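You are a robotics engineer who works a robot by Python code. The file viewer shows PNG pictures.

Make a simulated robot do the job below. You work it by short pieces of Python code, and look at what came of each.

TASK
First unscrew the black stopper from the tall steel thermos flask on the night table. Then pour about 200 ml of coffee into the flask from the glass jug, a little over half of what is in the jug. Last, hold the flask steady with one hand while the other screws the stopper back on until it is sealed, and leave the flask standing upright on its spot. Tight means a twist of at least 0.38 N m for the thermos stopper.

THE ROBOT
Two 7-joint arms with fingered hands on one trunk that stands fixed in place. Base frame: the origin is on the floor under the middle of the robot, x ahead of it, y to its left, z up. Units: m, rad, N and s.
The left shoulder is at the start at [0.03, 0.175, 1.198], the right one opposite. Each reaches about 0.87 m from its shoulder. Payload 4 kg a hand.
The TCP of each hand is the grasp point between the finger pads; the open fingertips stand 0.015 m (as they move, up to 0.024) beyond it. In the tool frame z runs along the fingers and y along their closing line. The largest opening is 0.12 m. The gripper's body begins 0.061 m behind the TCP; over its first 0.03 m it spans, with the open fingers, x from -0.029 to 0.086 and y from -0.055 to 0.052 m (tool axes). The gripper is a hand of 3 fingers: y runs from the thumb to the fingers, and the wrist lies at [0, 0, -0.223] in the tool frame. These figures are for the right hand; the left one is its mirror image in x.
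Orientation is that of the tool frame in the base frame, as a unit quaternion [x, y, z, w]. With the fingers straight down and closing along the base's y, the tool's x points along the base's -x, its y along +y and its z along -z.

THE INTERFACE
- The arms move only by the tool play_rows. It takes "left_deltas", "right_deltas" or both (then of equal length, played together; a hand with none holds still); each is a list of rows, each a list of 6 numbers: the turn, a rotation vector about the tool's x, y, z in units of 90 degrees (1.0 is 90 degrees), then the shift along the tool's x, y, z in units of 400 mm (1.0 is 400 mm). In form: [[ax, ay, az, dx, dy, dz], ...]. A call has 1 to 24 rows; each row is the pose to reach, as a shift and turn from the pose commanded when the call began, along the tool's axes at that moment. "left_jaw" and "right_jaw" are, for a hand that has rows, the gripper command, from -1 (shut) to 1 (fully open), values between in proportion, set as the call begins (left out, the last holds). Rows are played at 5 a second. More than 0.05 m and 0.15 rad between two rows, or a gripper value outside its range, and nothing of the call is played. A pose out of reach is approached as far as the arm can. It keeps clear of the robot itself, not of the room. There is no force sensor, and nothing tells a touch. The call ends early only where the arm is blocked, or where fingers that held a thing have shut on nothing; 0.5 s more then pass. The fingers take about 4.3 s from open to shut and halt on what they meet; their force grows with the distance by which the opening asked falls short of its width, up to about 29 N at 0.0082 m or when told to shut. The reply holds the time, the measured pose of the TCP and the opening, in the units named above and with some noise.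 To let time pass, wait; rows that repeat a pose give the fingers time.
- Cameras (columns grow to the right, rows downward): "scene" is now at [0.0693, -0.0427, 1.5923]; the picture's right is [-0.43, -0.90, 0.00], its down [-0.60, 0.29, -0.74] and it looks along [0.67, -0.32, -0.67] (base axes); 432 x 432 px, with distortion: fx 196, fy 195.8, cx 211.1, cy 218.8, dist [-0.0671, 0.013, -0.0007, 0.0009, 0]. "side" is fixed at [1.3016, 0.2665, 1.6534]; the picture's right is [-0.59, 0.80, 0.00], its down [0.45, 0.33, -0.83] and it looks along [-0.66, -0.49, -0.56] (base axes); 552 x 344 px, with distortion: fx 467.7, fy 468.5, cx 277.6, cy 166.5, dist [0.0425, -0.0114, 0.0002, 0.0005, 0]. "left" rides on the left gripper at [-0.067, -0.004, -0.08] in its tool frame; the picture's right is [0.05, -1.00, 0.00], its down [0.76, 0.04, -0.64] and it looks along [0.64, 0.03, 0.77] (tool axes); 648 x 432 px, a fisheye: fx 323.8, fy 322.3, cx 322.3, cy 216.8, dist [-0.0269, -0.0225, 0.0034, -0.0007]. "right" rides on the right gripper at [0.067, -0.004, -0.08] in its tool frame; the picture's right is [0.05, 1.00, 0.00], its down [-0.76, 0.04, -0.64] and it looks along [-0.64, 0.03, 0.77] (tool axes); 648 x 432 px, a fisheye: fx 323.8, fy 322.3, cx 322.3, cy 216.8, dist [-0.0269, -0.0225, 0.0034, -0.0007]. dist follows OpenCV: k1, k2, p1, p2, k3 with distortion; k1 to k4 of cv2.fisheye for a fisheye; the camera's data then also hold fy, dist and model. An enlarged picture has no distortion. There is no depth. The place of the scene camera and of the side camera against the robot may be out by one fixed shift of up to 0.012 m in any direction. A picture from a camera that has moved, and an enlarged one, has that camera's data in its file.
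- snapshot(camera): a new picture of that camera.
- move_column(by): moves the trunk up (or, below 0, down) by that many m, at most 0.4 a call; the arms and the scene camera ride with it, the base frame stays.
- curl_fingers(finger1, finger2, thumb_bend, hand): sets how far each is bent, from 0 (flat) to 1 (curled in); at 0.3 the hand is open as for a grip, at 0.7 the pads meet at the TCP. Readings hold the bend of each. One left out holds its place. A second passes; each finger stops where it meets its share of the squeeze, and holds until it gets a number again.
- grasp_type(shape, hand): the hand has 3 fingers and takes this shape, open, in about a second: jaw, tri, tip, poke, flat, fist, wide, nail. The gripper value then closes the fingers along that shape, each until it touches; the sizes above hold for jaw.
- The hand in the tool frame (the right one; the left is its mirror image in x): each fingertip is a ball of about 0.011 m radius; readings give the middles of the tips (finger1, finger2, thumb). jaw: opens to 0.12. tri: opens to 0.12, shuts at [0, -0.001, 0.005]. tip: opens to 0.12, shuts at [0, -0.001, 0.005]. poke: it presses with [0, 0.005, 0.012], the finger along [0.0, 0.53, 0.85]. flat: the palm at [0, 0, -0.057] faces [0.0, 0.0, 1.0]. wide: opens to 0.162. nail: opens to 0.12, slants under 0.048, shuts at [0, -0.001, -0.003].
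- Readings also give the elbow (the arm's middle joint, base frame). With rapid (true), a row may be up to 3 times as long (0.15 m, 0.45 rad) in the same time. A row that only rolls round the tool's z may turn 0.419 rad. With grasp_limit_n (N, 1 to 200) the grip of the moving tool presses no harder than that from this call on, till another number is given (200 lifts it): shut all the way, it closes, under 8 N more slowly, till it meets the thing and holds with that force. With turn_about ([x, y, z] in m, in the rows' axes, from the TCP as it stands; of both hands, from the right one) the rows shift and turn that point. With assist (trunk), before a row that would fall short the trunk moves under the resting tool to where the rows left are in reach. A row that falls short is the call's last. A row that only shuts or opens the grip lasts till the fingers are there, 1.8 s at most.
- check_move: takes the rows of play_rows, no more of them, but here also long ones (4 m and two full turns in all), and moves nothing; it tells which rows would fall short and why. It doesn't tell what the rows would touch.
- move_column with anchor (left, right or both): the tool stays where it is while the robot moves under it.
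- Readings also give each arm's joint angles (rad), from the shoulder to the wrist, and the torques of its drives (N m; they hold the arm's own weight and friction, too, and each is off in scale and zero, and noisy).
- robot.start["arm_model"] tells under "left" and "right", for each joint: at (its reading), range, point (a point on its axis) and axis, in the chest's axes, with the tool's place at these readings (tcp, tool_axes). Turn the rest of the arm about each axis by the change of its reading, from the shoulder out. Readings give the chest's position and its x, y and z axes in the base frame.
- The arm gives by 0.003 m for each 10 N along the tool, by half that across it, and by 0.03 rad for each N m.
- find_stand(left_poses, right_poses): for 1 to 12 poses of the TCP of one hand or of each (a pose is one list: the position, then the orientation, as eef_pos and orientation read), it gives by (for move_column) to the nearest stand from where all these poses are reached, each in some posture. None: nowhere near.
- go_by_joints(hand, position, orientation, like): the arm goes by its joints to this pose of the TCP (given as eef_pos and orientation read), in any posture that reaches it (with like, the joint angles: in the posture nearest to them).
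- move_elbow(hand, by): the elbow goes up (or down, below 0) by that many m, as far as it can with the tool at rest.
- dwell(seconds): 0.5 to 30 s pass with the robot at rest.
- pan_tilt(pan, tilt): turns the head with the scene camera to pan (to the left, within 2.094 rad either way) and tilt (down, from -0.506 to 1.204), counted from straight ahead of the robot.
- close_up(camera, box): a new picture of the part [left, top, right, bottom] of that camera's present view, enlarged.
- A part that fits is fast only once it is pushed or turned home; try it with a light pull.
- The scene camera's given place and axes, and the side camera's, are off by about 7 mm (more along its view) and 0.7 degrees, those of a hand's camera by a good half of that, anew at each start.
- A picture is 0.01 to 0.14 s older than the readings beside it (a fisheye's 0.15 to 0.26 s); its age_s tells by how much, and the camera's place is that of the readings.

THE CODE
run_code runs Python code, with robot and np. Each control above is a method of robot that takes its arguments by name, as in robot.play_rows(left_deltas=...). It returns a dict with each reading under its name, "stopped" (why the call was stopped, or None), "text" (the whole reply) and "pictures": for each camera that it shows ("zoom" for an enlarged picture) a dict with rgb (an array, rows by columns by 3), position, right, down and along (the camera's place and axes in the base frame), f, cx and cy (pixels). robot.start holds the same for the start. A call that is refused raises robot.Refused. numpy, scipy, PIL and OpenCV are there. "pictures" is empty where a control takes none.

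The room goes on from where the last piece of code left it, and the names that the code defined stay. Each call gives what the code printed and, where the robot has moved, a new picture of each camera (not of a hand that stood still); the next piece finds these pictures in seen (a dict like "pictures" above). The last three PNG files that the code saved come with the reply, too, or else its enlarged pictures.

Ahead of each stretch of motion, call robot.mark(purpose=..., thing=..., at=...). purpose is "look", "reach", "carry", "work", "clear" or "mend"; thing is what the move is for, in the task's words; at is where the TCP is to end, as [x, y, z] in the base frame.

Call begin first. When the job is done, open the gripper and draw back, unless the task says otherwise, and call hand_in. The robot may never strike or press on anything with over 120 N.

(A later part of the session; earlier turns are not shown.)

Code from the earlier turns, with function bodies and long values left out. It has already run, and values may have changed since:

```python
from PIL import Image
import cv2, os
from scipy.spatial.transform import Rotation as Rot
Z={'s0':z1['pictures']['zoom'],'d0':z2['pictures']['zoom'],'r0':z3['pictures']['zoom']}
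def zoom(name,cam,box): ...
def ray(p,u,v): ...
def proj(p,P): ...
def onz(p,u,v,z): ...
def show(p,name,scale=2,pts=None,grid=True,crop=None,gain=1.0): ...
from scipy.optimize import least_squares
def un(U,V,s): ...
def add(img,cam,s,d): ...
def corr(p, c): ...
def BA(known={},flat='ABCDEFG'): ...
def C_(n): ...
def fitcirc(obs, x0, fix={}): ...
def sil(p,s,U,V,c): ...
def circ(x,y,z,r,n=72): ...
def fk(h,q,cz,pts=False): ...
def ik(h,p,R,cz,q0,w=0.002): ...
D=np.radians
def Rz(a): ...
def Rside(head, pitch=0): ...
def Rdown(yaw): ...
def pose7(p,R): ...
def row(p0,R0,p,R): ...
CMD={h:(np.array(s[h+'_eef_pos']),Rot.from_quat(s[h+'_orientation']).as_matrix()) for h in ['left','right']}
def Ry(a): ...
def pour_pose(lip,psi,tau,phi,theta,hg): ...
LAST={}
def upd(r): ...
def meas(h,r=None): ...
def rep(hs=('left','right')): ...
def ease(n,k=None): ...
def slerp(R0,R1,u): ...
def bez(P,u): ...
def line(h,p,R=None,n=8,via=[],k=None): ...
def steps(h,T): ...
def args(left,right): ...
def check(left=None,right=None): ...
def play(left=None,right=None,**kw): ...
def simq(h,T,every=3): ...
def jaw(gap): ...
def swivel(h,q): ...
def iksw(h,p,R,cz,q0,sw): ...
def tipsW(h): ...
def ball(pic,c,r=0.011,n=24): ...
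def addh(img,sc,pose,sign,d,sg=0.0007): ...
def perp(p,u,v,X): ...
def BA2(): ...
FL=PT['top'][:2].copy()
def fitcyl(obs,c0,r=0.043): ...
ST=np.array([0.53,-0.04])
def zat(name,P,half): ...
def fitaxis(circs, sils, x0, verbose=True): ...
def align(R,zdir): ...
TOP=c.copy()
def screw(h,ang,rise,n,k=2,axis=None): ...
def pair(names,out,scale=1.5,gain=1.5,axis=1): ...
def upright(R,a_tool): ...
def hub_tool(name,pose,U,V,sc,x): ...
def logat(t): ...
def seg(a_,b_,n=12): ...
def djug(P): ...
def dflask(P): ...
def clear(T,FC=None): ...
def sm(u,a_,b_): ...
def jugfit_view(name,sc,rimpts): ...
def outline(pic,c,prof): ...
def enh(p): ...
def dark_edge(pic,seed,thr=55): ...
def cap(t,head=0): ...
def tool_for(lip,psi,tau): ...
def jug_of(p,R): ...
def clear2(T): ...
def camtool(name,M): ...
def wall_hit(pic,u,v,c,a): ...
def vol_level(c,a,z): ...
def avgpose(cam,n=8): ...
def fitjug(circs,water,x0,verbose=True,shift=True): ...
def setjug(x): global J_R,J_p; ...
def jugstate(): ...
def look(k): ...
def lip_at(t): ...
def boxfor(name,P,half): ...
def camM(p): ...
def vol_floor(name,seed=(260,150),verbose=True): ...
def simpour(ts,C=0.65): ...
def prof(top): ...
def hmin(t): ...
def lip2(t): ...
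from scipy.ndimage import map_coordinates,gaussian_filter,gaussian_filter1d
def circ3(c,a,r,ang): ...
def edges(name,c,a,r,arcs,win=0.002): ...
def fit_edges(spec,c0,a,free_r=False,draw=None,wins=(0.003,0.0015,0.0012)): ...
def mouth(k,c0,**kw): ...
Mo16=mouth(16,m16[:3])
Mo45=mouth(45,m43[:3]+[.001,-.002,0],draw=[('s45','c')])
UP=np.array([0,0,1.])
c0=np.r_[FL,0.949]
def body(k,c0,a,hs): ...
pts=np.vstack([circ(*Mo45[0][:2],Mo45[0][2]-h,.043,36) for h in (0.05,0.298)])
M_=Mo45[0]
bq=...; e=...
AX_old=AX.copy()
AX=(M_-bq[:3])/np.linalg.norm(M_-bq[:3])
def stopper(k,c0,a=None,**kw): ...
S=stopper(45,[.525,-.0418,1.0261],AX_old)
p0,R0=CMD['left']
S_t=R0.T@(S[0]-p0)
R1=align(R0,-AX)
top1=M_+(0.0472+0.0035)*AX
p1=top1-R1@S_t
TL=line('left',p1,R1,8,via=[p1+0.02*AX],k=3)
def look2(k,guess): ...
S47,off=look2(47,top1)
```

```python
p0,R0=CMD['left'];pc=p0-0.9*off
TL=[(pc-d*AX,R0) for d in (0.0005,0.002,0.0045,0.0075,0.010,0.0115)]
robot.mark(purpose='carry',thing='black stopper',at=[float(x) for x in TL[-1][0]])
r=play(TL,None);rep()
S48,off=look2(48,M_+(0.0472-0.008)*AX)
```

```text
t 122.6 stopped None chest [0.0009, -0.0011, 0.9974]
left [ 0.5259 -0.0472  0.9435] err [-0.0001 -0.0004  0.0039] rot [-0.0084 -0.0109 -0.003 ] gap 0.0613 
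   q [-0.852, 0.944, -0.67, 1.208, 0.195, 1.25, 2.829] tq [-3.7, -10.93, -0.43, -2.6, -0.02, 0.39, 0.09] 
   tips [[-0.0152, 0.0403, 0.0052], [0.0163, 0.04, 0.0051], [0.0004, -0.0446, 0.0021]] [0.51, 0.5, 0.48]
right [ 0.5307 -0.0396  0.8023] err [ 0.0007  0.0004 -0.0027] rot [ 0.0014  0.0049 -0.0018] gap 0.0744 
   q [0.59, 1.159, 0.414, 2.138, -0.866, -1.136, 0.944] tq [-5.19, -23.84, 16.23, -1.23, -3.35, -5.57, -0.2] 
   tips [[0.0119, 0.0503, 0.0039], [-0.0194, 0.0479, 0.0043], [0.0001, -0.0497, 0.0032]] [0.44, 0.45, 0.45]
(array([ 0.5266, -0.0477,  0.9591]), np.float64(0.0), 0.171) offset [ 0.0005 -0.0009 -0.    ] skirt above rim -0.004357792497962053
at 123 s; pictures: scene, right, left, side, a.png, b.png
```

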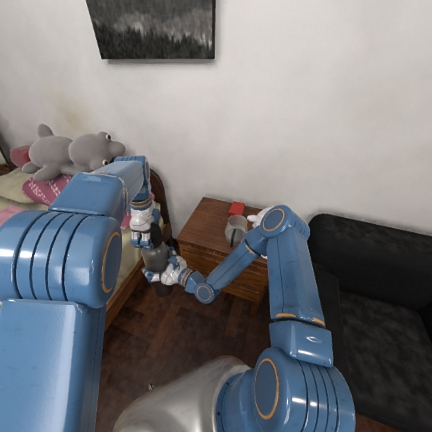

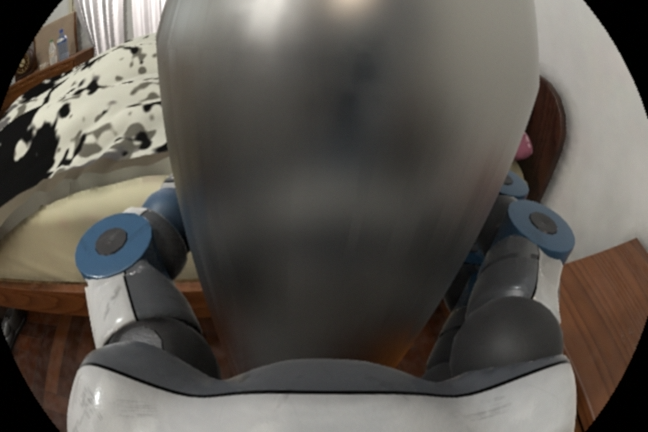

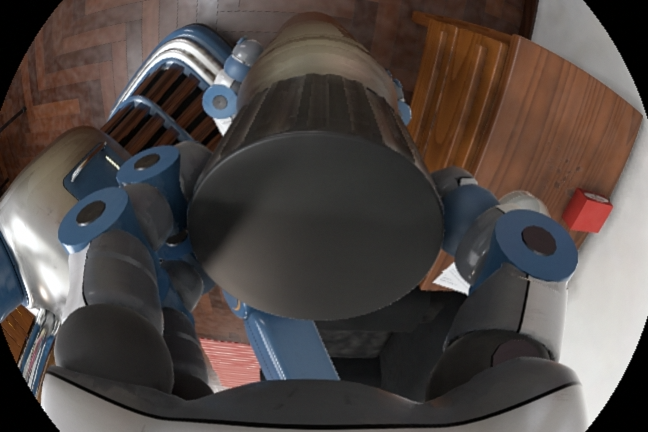

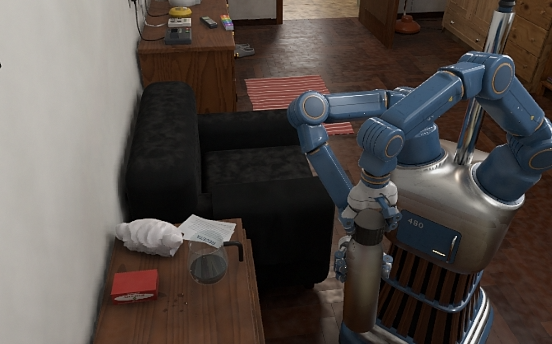

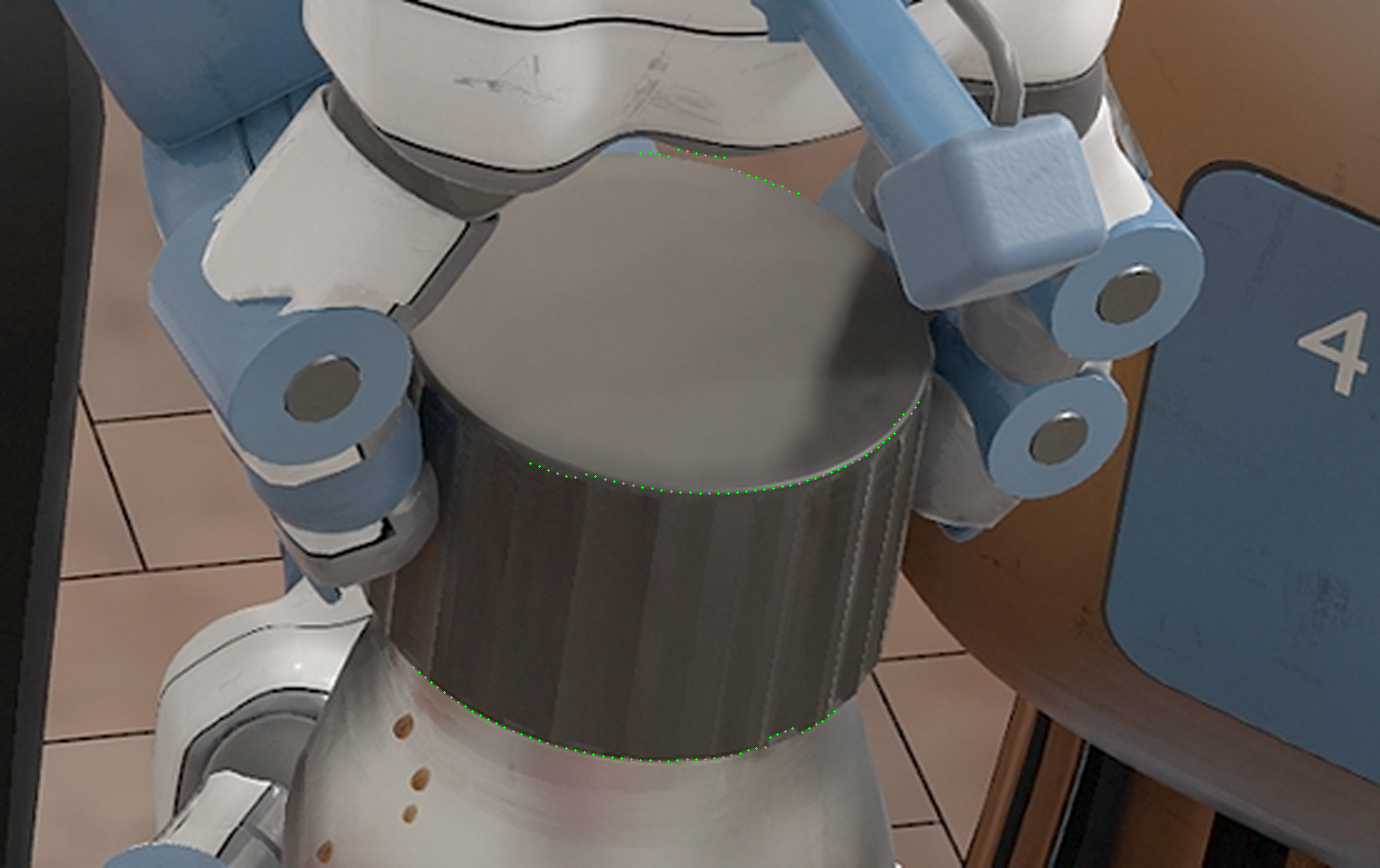

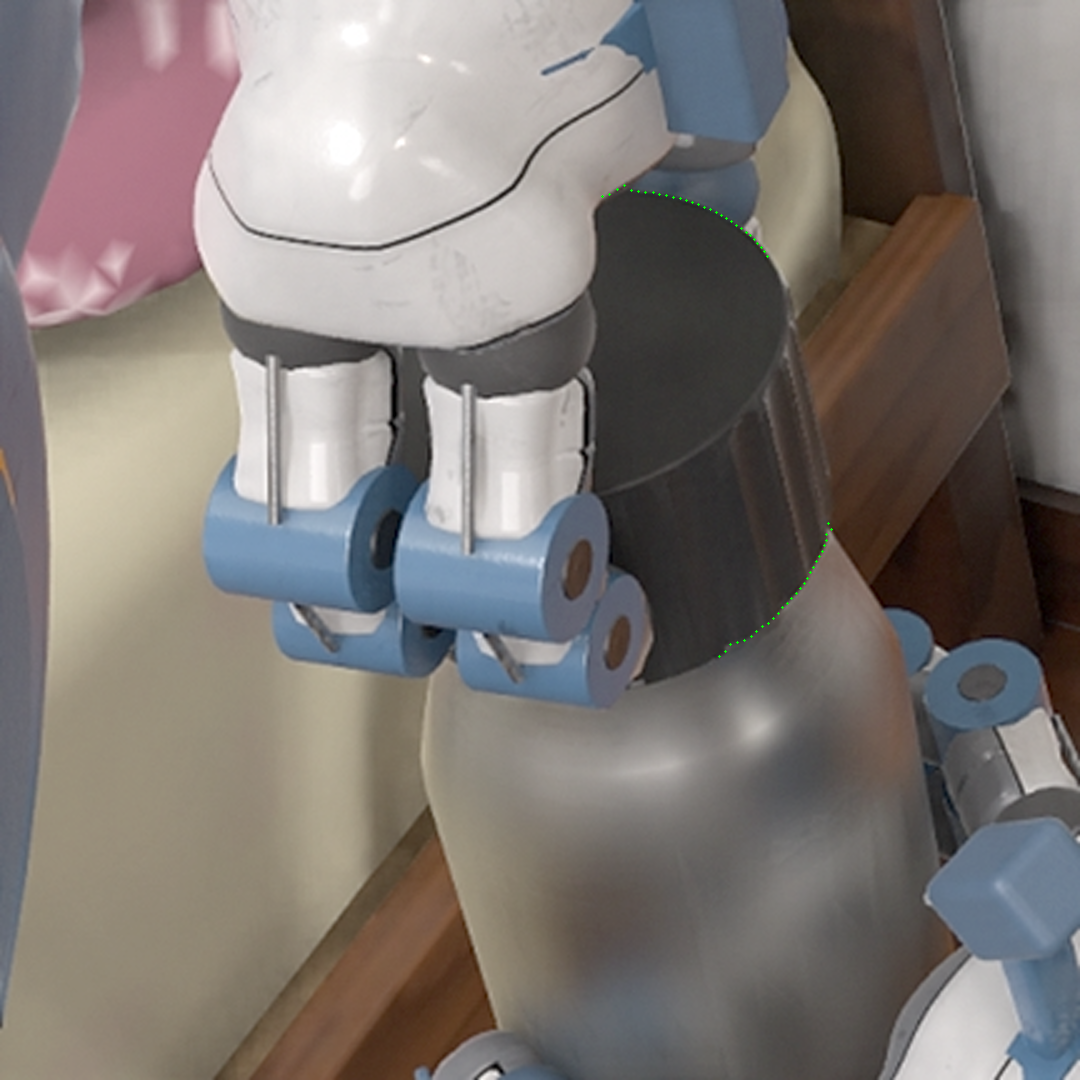

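```python
pl=C_('l12');ml=meas('left',logat(23.5))
LT=dict(pl);LT['position']=ml[1].T@(pl['position']-ml[0])
for k_ in ['right','down','along']: LT[k_]=ml[1].T@pl[k_]
def flask_in_left(name,draw=None):
    im=gaussian_filter(np.sqrt(Z[name]['rgb'].astype(float)),(0.6,0.6,0));o=LT['position']
    x=np.array([-0.001,0.001,0,0]);
    def silp(x,z,sg,rr):
        a=np.array([x[2],x[3],1.]);a/=np.linalg.norm(a);c=np.array([x[0],x[1],0.031])+(z-0.031)*a
        v=c-o;v-=(v@a)*a;L_=np.linalg.norm(v);v/=L_;n=sg*np.cross(a,v)
        return c+np.outer(rr,n*np.sqrt(1-(.043/L_)**2)-v*.043/L_)
    for win in (0.005,0.003,0.002):
        E=[]
        for z in 1/np.linspace(1/0.165,1/0.36,40)-0.078:
            for sg in(1,-1):
                rr=0.043+np.linspace(-win,win,121)*(z+.078)/.165;q=proj(LT,silp(x,z,sg,rr))
                vv=np.stack([map_coordinates(im[...,j],[q[:,1],q[:,0]],order=1) for j in range(3)],1)
                vv=np.c_[vv,3*(vv[:,0]-vv[:,2])]
                g_=np.linalg.norm(gaussian_filter1d(vv,0.6/np.linalg.norm(q[1]-q[0]),axis=0,order=1,mode='nearest'),axis=1);i=g_.argmax()
                if 2<i<118: E.append(q[i])
        dd=np.array([ray(LT,u,v)[1] for u,v in E])
        def res(x):
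            a=np.array([x[2],x[3],1.]);n=np.cross(dd,a);n/=np.linalg.norm(n,axis=1)[:,None]
            return (np.abs(n@(np.array([x[0],x[1],.031])-o))-.043)/0.0003
        so=least_squares(res,x,x_scale=[.001,.001,.01,.01],loss='cauchy');x=so.x
    I=cv2.resize((255*(Z[name]['rgb'][:150,200:440]/255.)**.7).astype(np.uint8),None,fx=3,fy=3,interpolation=cv2.INTER_CUBIC)
    for (u,v),f in zip(E,so.fun): cv2.circle(I,(int(round((u-200+.5)*3-.5)),int(round((v+.5)*3-.5))),1,(0,255,0) if abs(f)<2 else (255,0,0),-1)
    print(name,'mm',(x[:2]*1000).round(2),'deg',np.degrees(x[2:]).round(2),'inliers',int((np.abs(so.fun)<2).sum()));return x,I
Is=[flask_in_left(n_)[1] for n_ in ['l12','l13','l14','l15','l47','l48']]
Image.fromarray(np.vstack([np.hstack(Is[i:i+2]) for i in (0,2,4)])).save('a.png')
print(CMD['left'][1])
```

```text
l12 mm [-2.88 -0.37] deg [0.92 0.85] inliers 77
l13 mm [-6.03  4.1 ] deg [-0.02  0.07] inliers 72
l14 mm [-2.69 -1.37] deg [0.95 1.02] inliers 48
l15 mm [-3.75 -1.39] deg [ 1.83 -0.02] inliers 59
l47 mm [-5.81  1.16] deg [2.16 0.45] inliers 42
l48 mm [-0.7   0.09] deg [-0.48  1.9 ] inliers 53
[[-0.5745 -0.8185  0.0005]
 [-0.8183  0.5744  0.0211]
 [-0.0176  0.0117 -0.9998]]
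at 123 s; pictures: a.png
```

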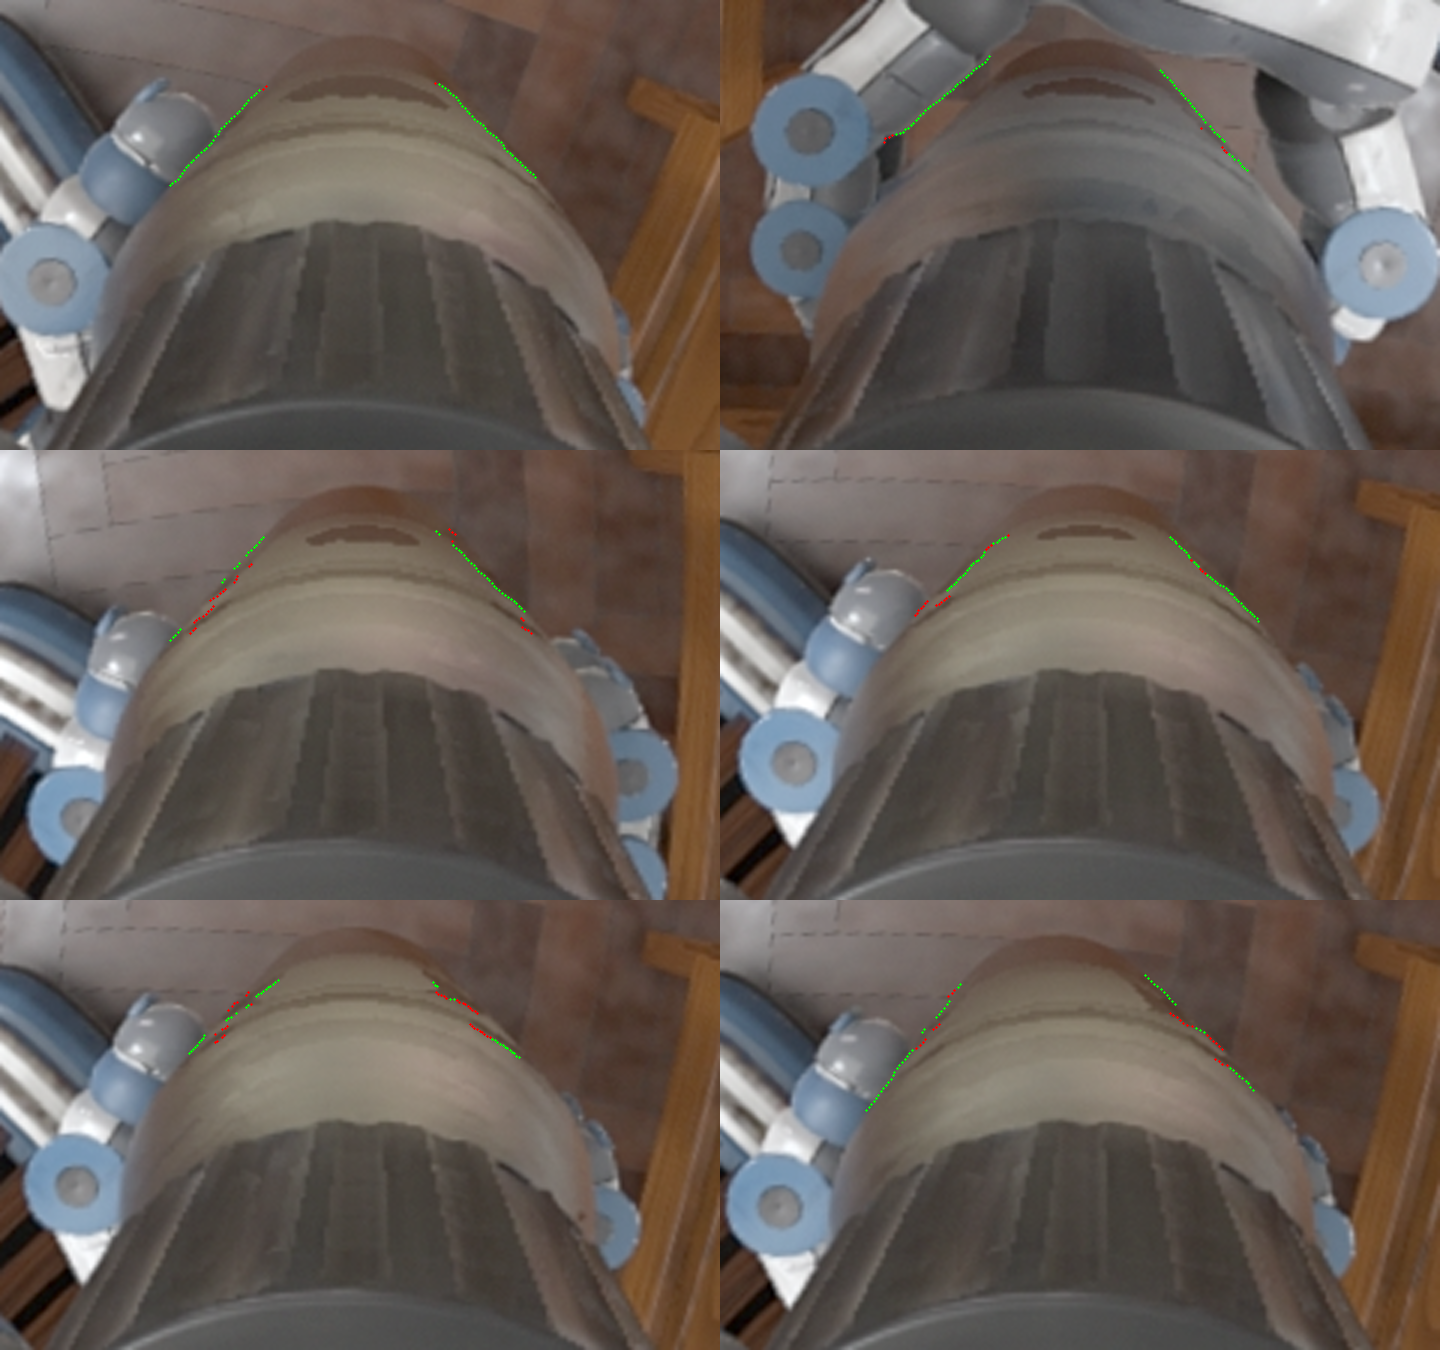

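```python
p0,R0=CMD['left']
TL=[(p0+0.0015*AX*min(1,(i+1)/2),R0@Rz(D(40)*u)) for i,u in enumerate(ease(8,2))]
robot.mark(purpose='work',thing='black stopper',at=[float(x) for x in TL[-1][0]])
r=play(TL,None);rep()
S49,off=look2(49,S48)
```

```text
t 124.5 stopped None chest [0.0009, -0.0011, 0.9974]
left [ 0.5258 -0.0468  0.9422] err [-0.0002  0.0001  0.0011] rot [-0.0007 -0.0009  0.0042] gap 0.0613 
   q [-0.773, 0.909, -0.515, 1.204, 0.063, 1.248, 2.218] tq [-5.54, -15.4, -0.03, -4.29, 0.02, 0.11, 0.1] 
   tips [[-0.0162, 0.0397, 0.0049], [0.0152, 0.0404, 0.0056], [0.0004, -0.0446, 0.0021]] [0.51, 0.5, 0.48]
right [ 0.5305 -0.0403  0.8043] err [ 0.0005 -0.0003 -0.0007] rot [ 0.0005  0.0031 -0.    ] gap 0.0744 
   q [0.588, 1.155, 0.415, 2.14, -0.866, -1.136, 0.944] tq [-4.53, -20.62, 12.48, -0.13, -2.31, -3.38, -0.07] 
   tips [[0.0141, 0.0488, 0.0046], [-0.0173, 0.0491, 0.005], [0.0001, -0.0497, 0.0032]] [0.44, 0.45, 0.45]
(array([ 0.5269, -0.0466,  0.957 ]), np.float64(-0.0), 0.242) offset [0.0007 0.0003 0.    ] skirt above rim -0.006511198274182874
at 124 s; pictures: scene, right, left, side, a.png, b.png
```

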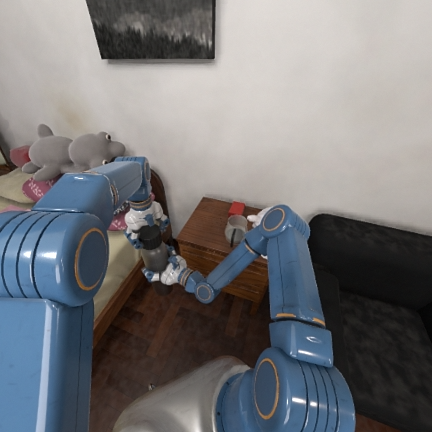

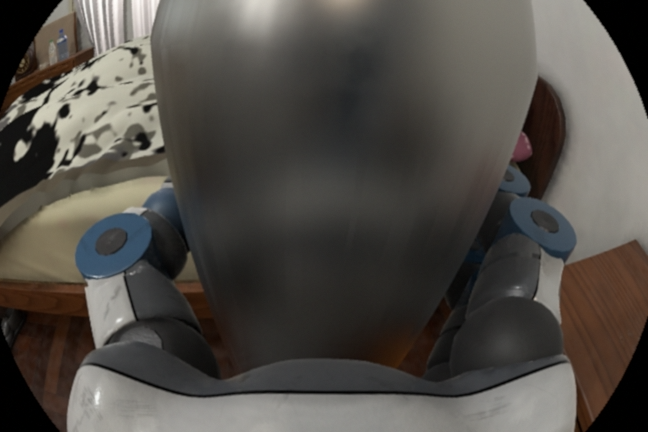

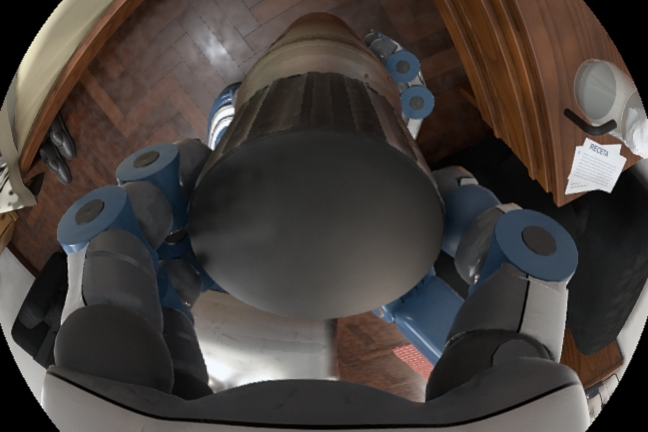

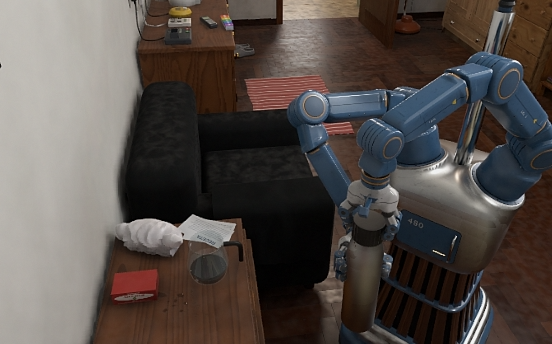

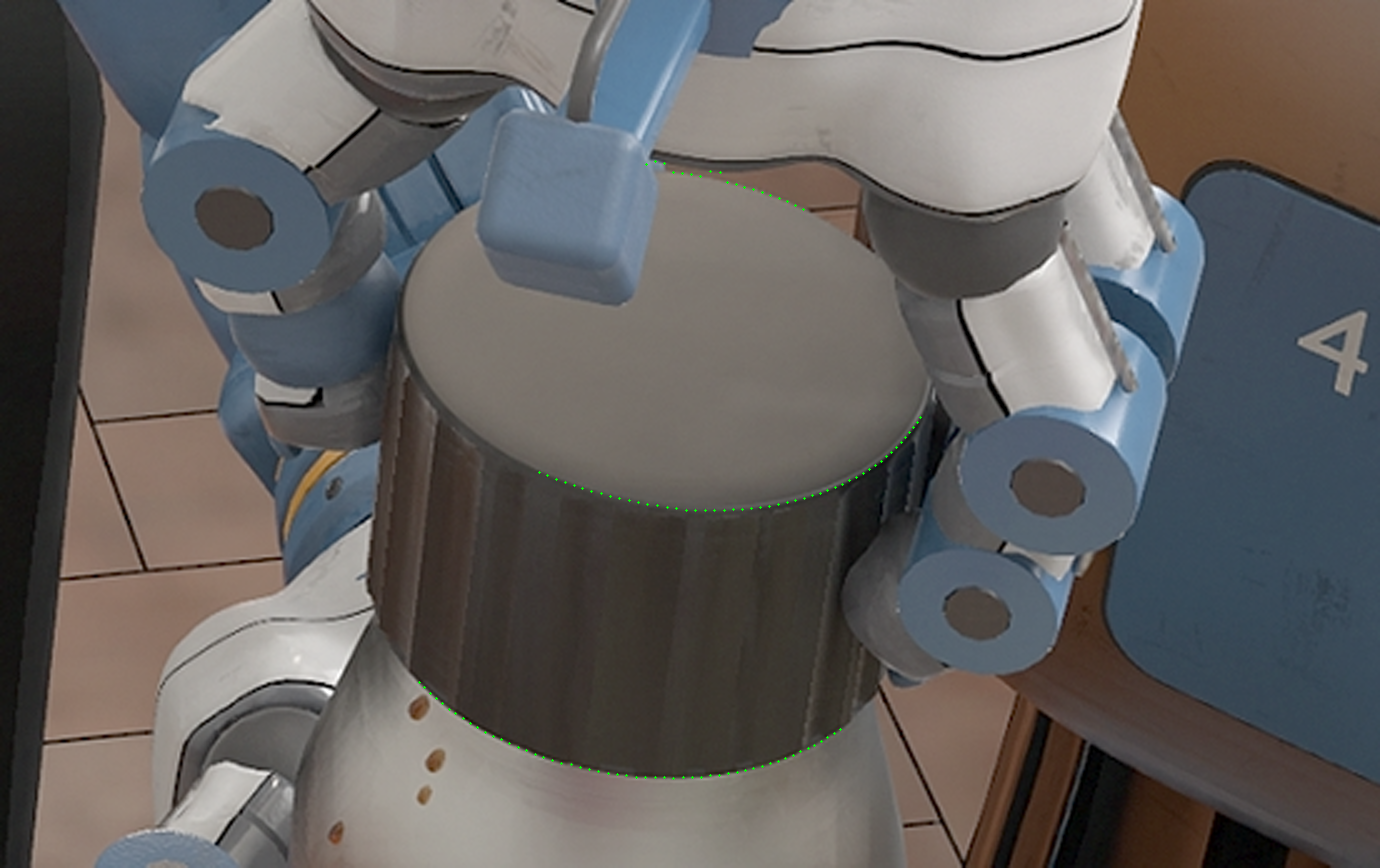

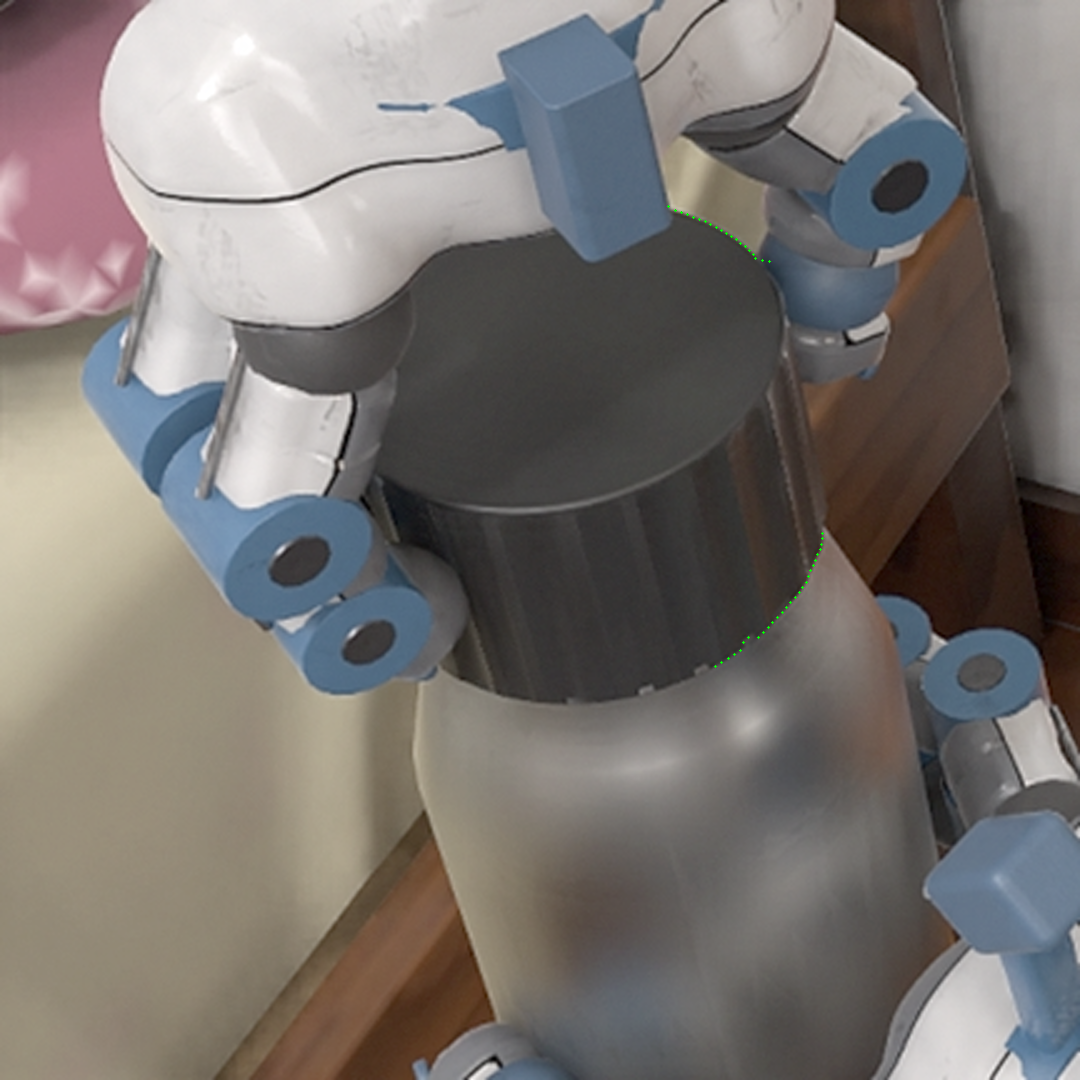

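```python
p0,R0=CMD['left']
TL=[(p0-0.008*AX*u+np.array([-0.0004,0,0])*u,R0@Rz(D(6)*u)) for u in ease(5,2)]
robot.mark(purpose='work',thing='black stopper',at=[float(x) for x in TL[-1][0]])
r=play(TL,None);rep()
def stopper(k,c0,a=None,**kw): return fit_edges([('d%d'%k,0,.0361,[(0,360)]),('d%d'%k,.0472,.0359,[(-35,80)]),('s%d'%k,0,.0361,[(0,360)]),('s%d'%k,.0472,.0359,[(-240,-115)])],c0,AX if a is None else a,wins=(0.002,0.0012,0.001),**kw)
S50,off=look2(50,S49-0.0075*AX)
```

```text
t 125.7 stopped None chest [0.0009, -0.0012, 0.9974]
left [ 0.526  -0.0472  0.9339] err [ 0.0004 -0.0005  0.0008] rot [-0.0012  0.0021  0.0003] gap 0.0613 
   q [-0.759, 0.913, -0.489, 1.215, 0.044, 1.234, 2.124] tq [-6.09, -14.67, 0.08, -4.0, 0.01, 0.09, 0.04] 
   tips [[-0.0162, 0.0397, 0.0049], [0.0152, 0.0404, 0.0056], [0.0004, -0.0446, 0.0021]] [0.51, 0.5, 0.48]
right [ 0.5304 -0.0404  0.8039] err [ 0.0004 -0.0004 -0.0011] rot [-0.0013  0.004   0.0009] gap 0.0744 
   q [0.588, 1.157, 0.415, 2.14, -0.862, -1.138, 0.941] tq [-4.66, -20.77, 12.93, 0.01, -2.58, -3.73, -0.09] 
   tips [[0.0141, 0.0488, 0.0046], [-0.0173, 0.0491, 0.005], [0.0001, -0.0497, 0.0032]] [0.44, 0.45, 0.45]
(array([ 0.5263, -0.0469,  0.9497]), np.float64(-0.0), 0.278) offset [ 0.0001 -0.0003 -0.    ] skirt above rim -0.01383854685646426
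at 126 s; pictures: scene, right, left, side, a.png, b.png
```

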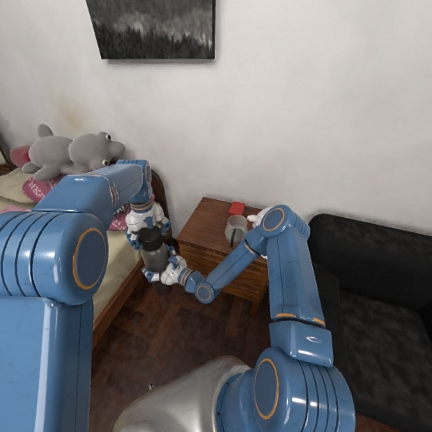

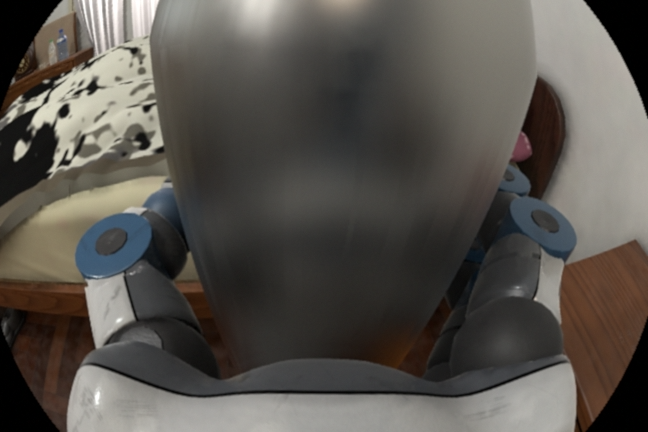

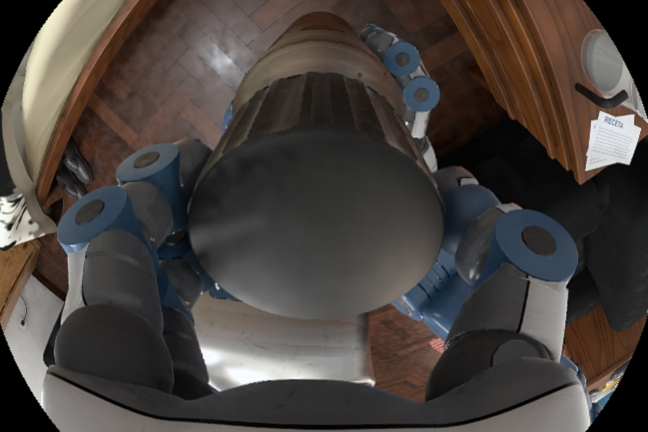

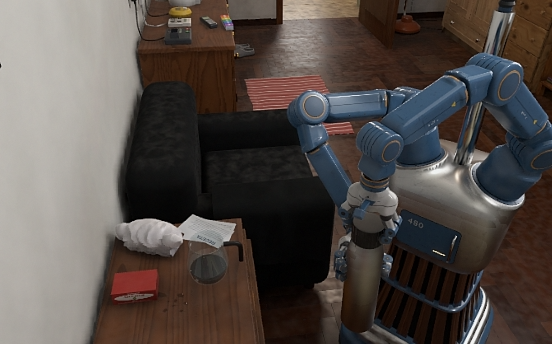

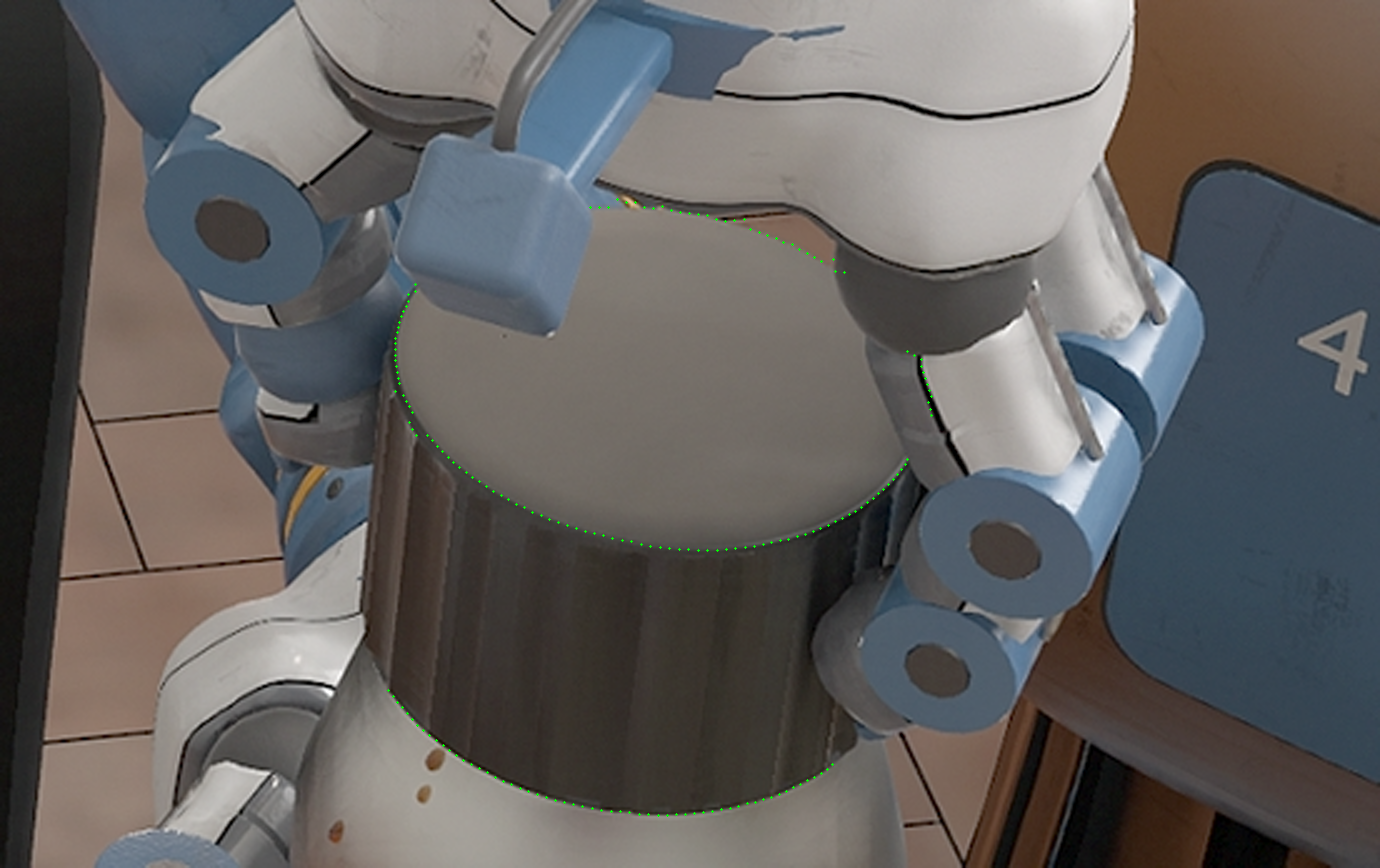

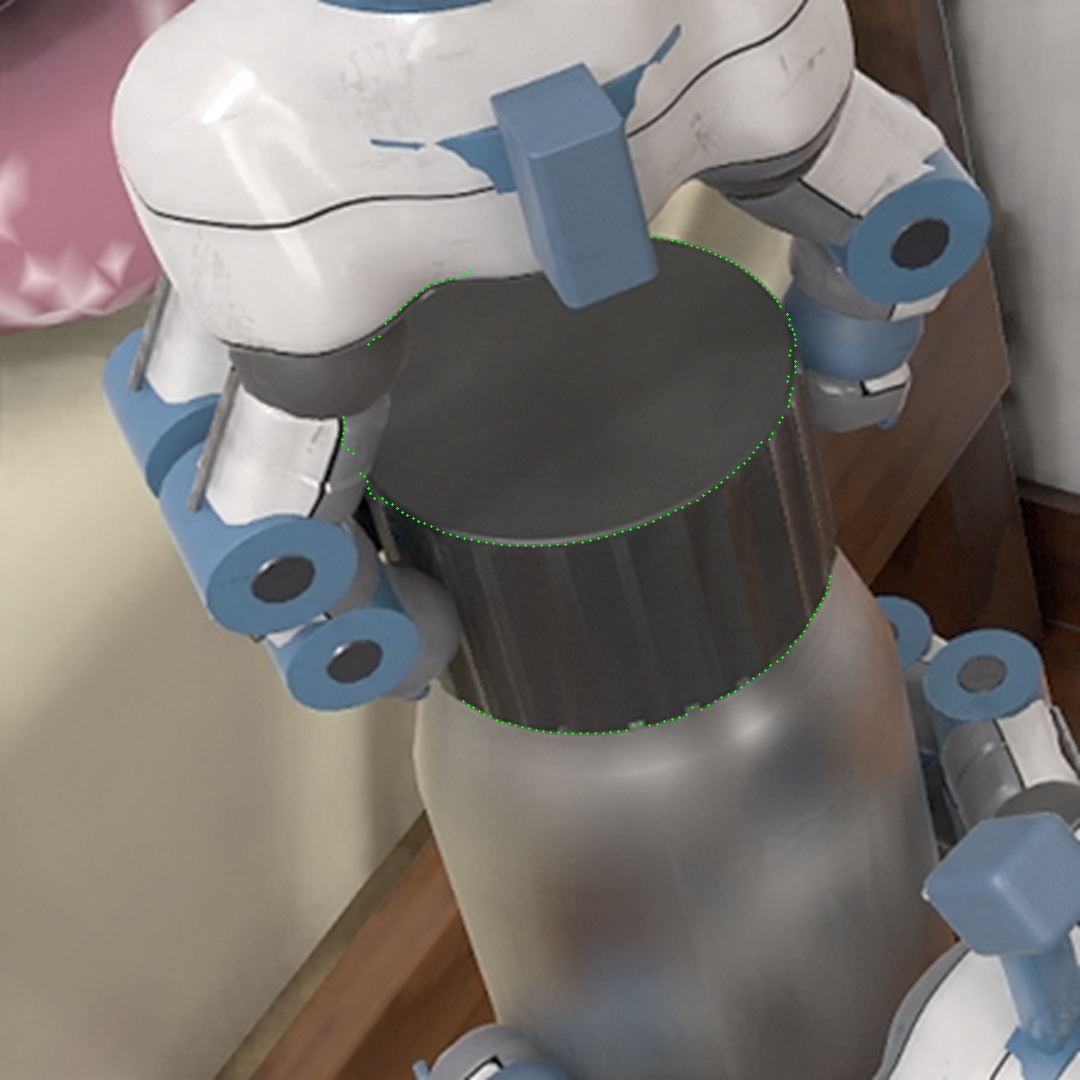

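```python
p0,R0=CMD['left']
TL=[(p0-AX*(0.0007*min(1,(i+1)/2)+0.0019*u),R0@Rz(D(170)*u)) for i,u in enumerate(ease(23,3))]
check(TL)
robot.mark(purpose='work',thing='black stopper',at=[float(x) for x in TL[-1][0]])
r=play(TL,None);rep();TURN=170
S51,off=look2(51,S50-0.002*AX)
```

```text
left steps (np.float64(0.0004), 0.1484)
every row is in reach
left fingertips at the last pose, as now bent (base frame): [[0.523, -0.089, 0.925], [0.553, -0.079, 0.925], [0.511, -0.005, 0.929]]
t 130.7 stopped None chest [0.0009, -0.0012, 0.9974]
left [ 0.5252 -0.0472  0.9321] err [-0.0004 -0.0005  0.0016] rot [-0.0007 -0.0001 -0.0008] gap 0.0614 
   q [-0.407, 0.866, 0.157, 1.222, -0.457, 1.283, -0.538] tq [-6.42, -13.75, 2.21, -3.49, 0.18, 0.24, 0.09] 
   tips [[-0.015, 0.04, 0.0035], [0.0152, 0.0404, 0.0056], [0.0004, -0.0446, 0.0021]] [0.51, 0.5, 0.48]
right [ 0.5303 -0.0404  0.8039] err [ 0.0003 -0.0004 -0.0011] rot [-0.0045  0.0001 -0.0005] gap 0.0744 
   q [0.588, 1.159, 0.414, 2.14, -0.864, -1.141, 0.937] tq [-5.01, -22.41, 13.88, -0.35, -2.53, -4.0, 0.18] 
   tips [[0.0141, 0.0488, 0.0046], [-0.0173, 0.0491, 0.005], [0.0001, -0.0497, 0.0032]] [0.44, 0.45, 0.45]
(array([ 0.5256, -0.0467,  0.9471]), np.float64(-0.0), 0.222) offset [-0.0005 -0.0001 -0.    ] skirt above rim -0.016387947922822225
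at 131 s; pictures: scene, right, left, side, a.png, b.png
```

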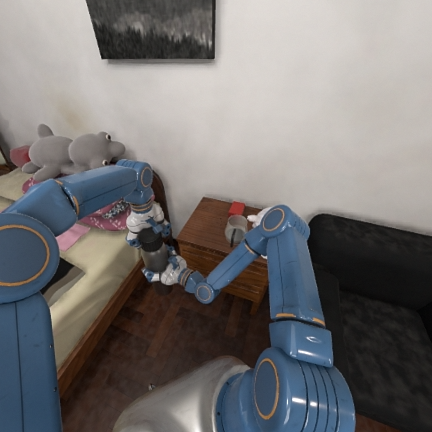

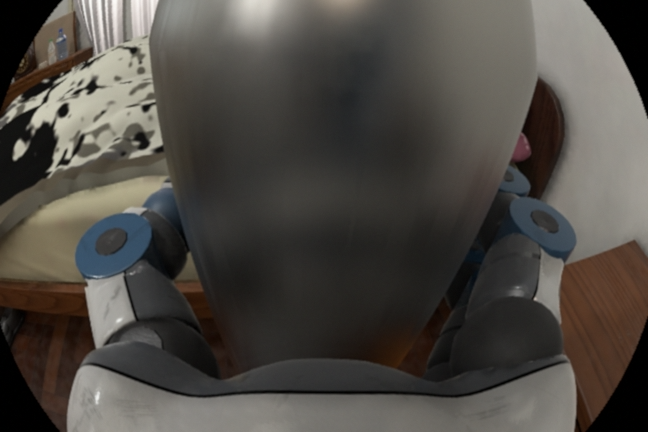

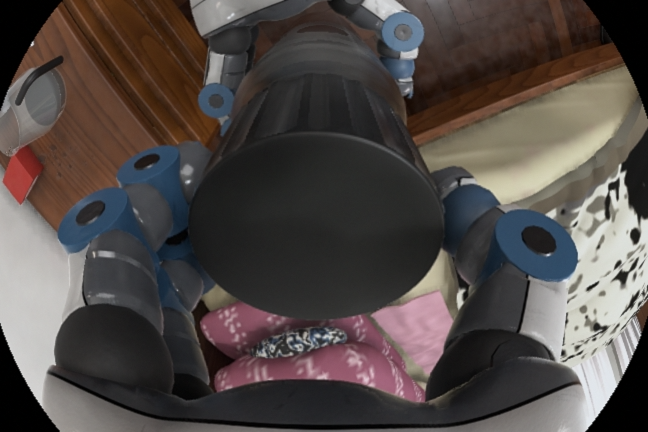

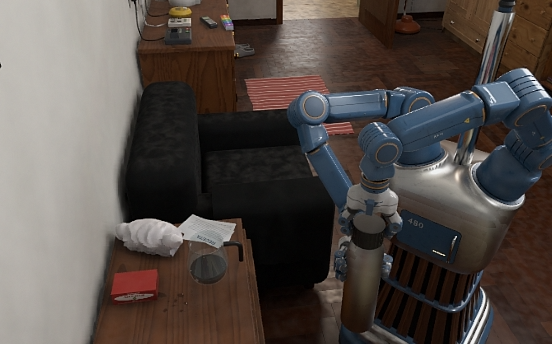

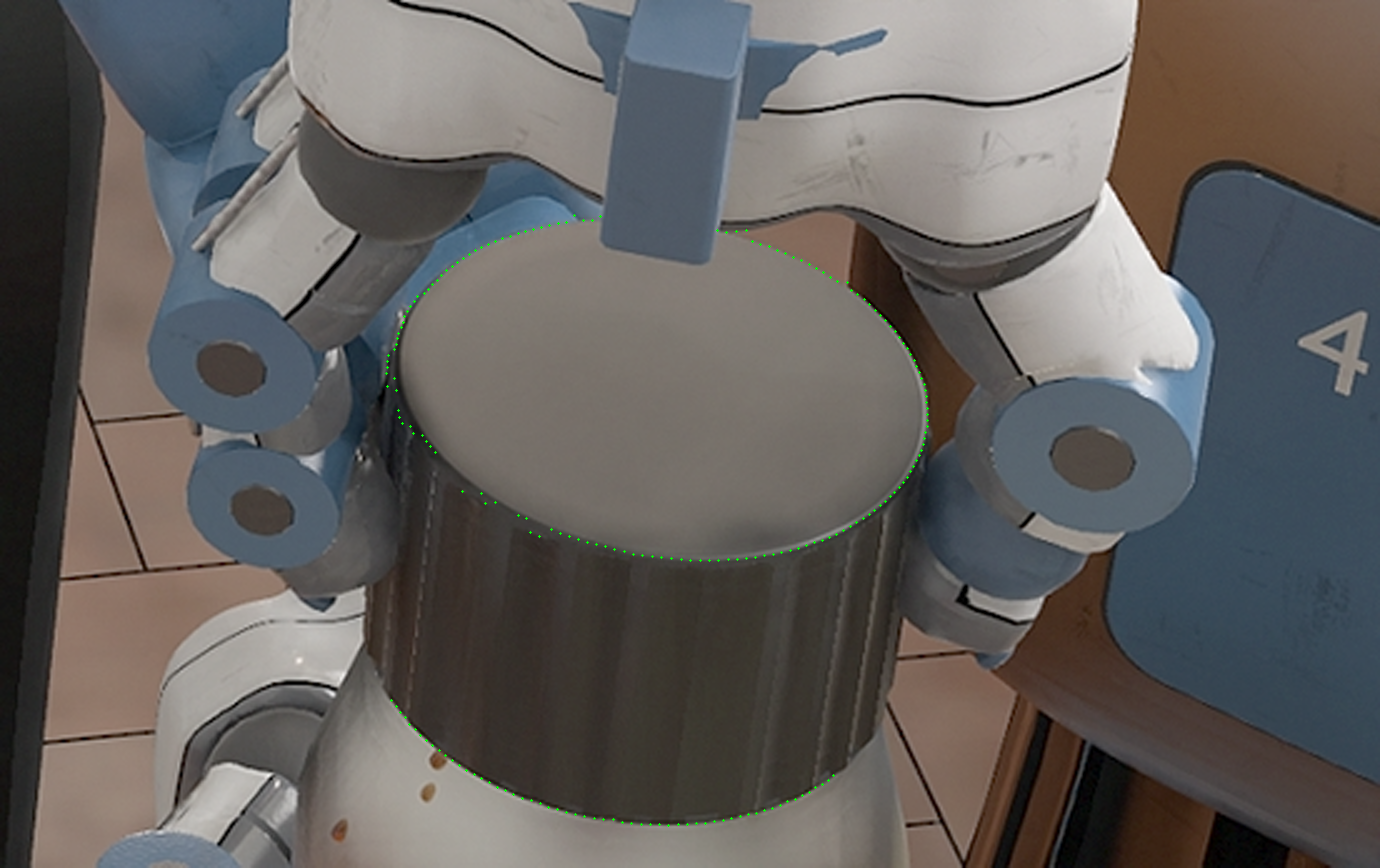

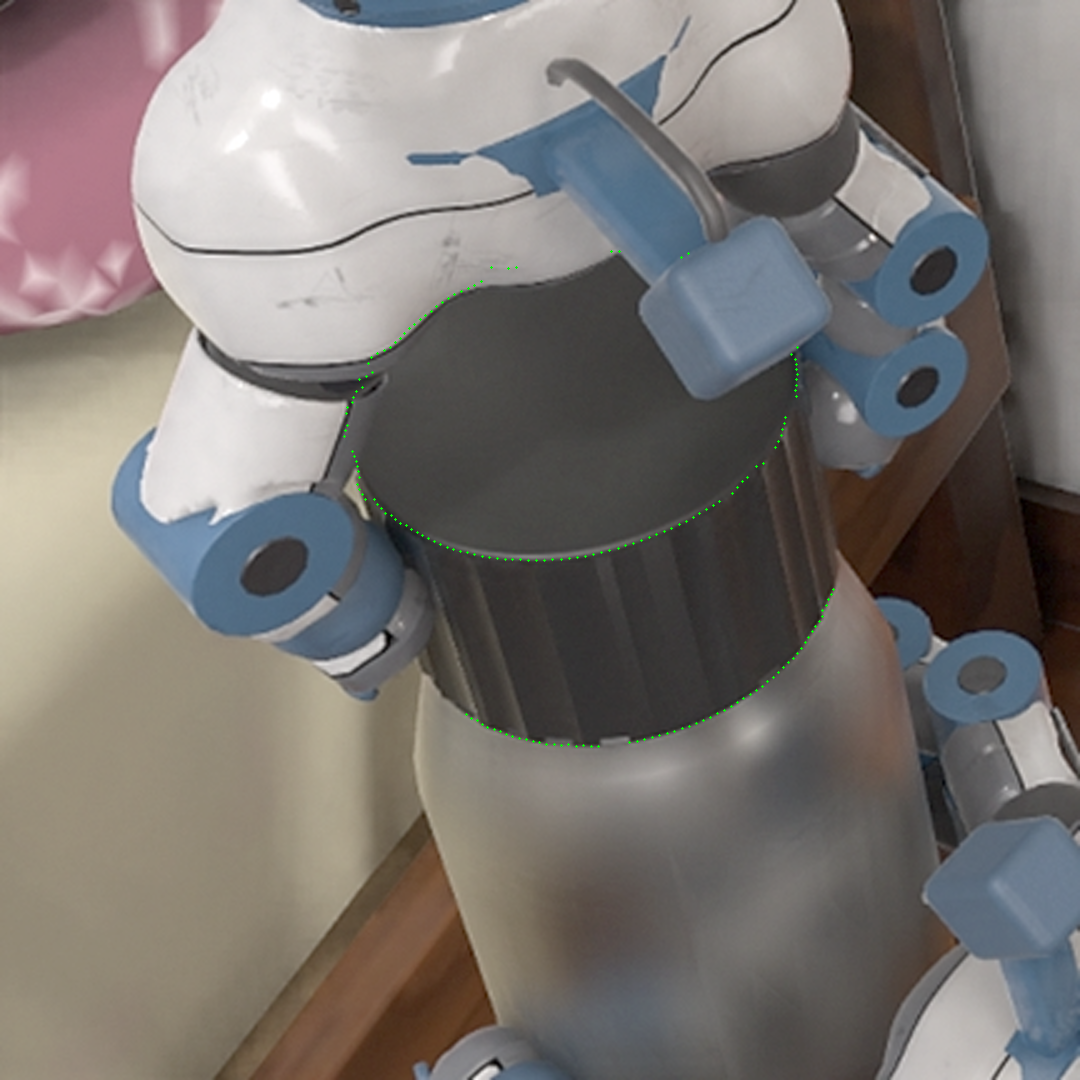

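```python
def turn(deg,down,n,k=2):
    global TURN
    p0,R0=CMD['left']
    r=play([(p0-AX*down*u,R0@Rz(D(deg)*u)) for u in ease(n,k)],None);TURN+=deg
    tq=0.11-LAST['left_joint torques'][6]
    print(TURN,'twist %.2f'%tq,'q7',LAST['left_joint angles'][6],'lag %.4f'%Rot.from_matrix(meas('left')[1]@CMD['left'][1].T).as_rotvec()[2],'right tq',LAST['right_joint torques'],LAST['left_fingertips'],r['stopped'])
    return tq,r['stopped']
robot.mark(purpose='work',thing='black stopper',at=[float(x) for x in CMD['left'][0]])
tq,st=turn(80,0.0003,12)
while tq<0.3 and not st and LAST['left_joint angles'][6]>-2.72:
    tq,st=turn(12,0.0,3,1)
rep()
S52,off=look2(52,S51-0.0005*AX)
```

```text
250 twist 0.17 q7 -1.806 lag 0.0069 right tq [-4.75, -22.29, 13.18, 0.09, -2.32, -3.72, 0.04] [[-0.0139, 0.04, 0.0052], [0.0166, 0.0393, 0.0055], [0.0004, -0.0446, 0.0021]] None
262 twist 0.37 q7 -1.991 lag 0.0138 right tq [-5.08, -20.86, 13.49, 0.21, -2.62, -3.58, 0.12] [[-0.0139, 0.04, 0.0052], [0.0169, 0.0402, 0.0055], [0.0004, -0.0446, 0.0021]] None
t 134.4 stopped None chest [0.001, -0.0012, 0.9977]
left [ 0.5248 -0.0471  0.9316] err [-0.0008 -0.0005  0.0014] rot [-0.0019 -0.0039  0.0138] gap 0.0614 
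   q [-0.229, 0.911, 0.489, 1.227, -0.707, 1.367, -1.991] tq [-6.1, -14.66, 3.57, -2.86, -0.11, 0.37, -0.26] 
   tips [[-0.0139, 0.04, 0.0052], [0.0169, 0.0402, 0.0055], [0.0004, -0.0446, 0.0021]] [0.51, 0.5, 0.48]
right [ 0.5306 -0.0406  0.804 ] err [ 0.0006 -0.0006 -0.001 ] rot [-0.0049  0.0014 -0.0152] gap 0.0743 
   q [0.586, 1.161, 0.417, 2.145, -0.848, -1.15, 0.925] tq [-5.08, -20.86, 13.49, 0.21, -2.62, -3.58, 0.12] 
   tips [[0.0127, 0.0486, 0.0039], [-0.0173, 0.0491, 0.005], [0.0001, -0.0497, 0.0032]] [0.44, 0.45, 0.45]
(array([ 0.5258, -0.047 ,  0.9462]), np.float64(-0.0), 0.239) offset [-0.0003 -0.0004 -0.    ] skirt above rim -0.017274148475074344
at 134 s; pictures: scene, right, left, side, a.png, b.png
```

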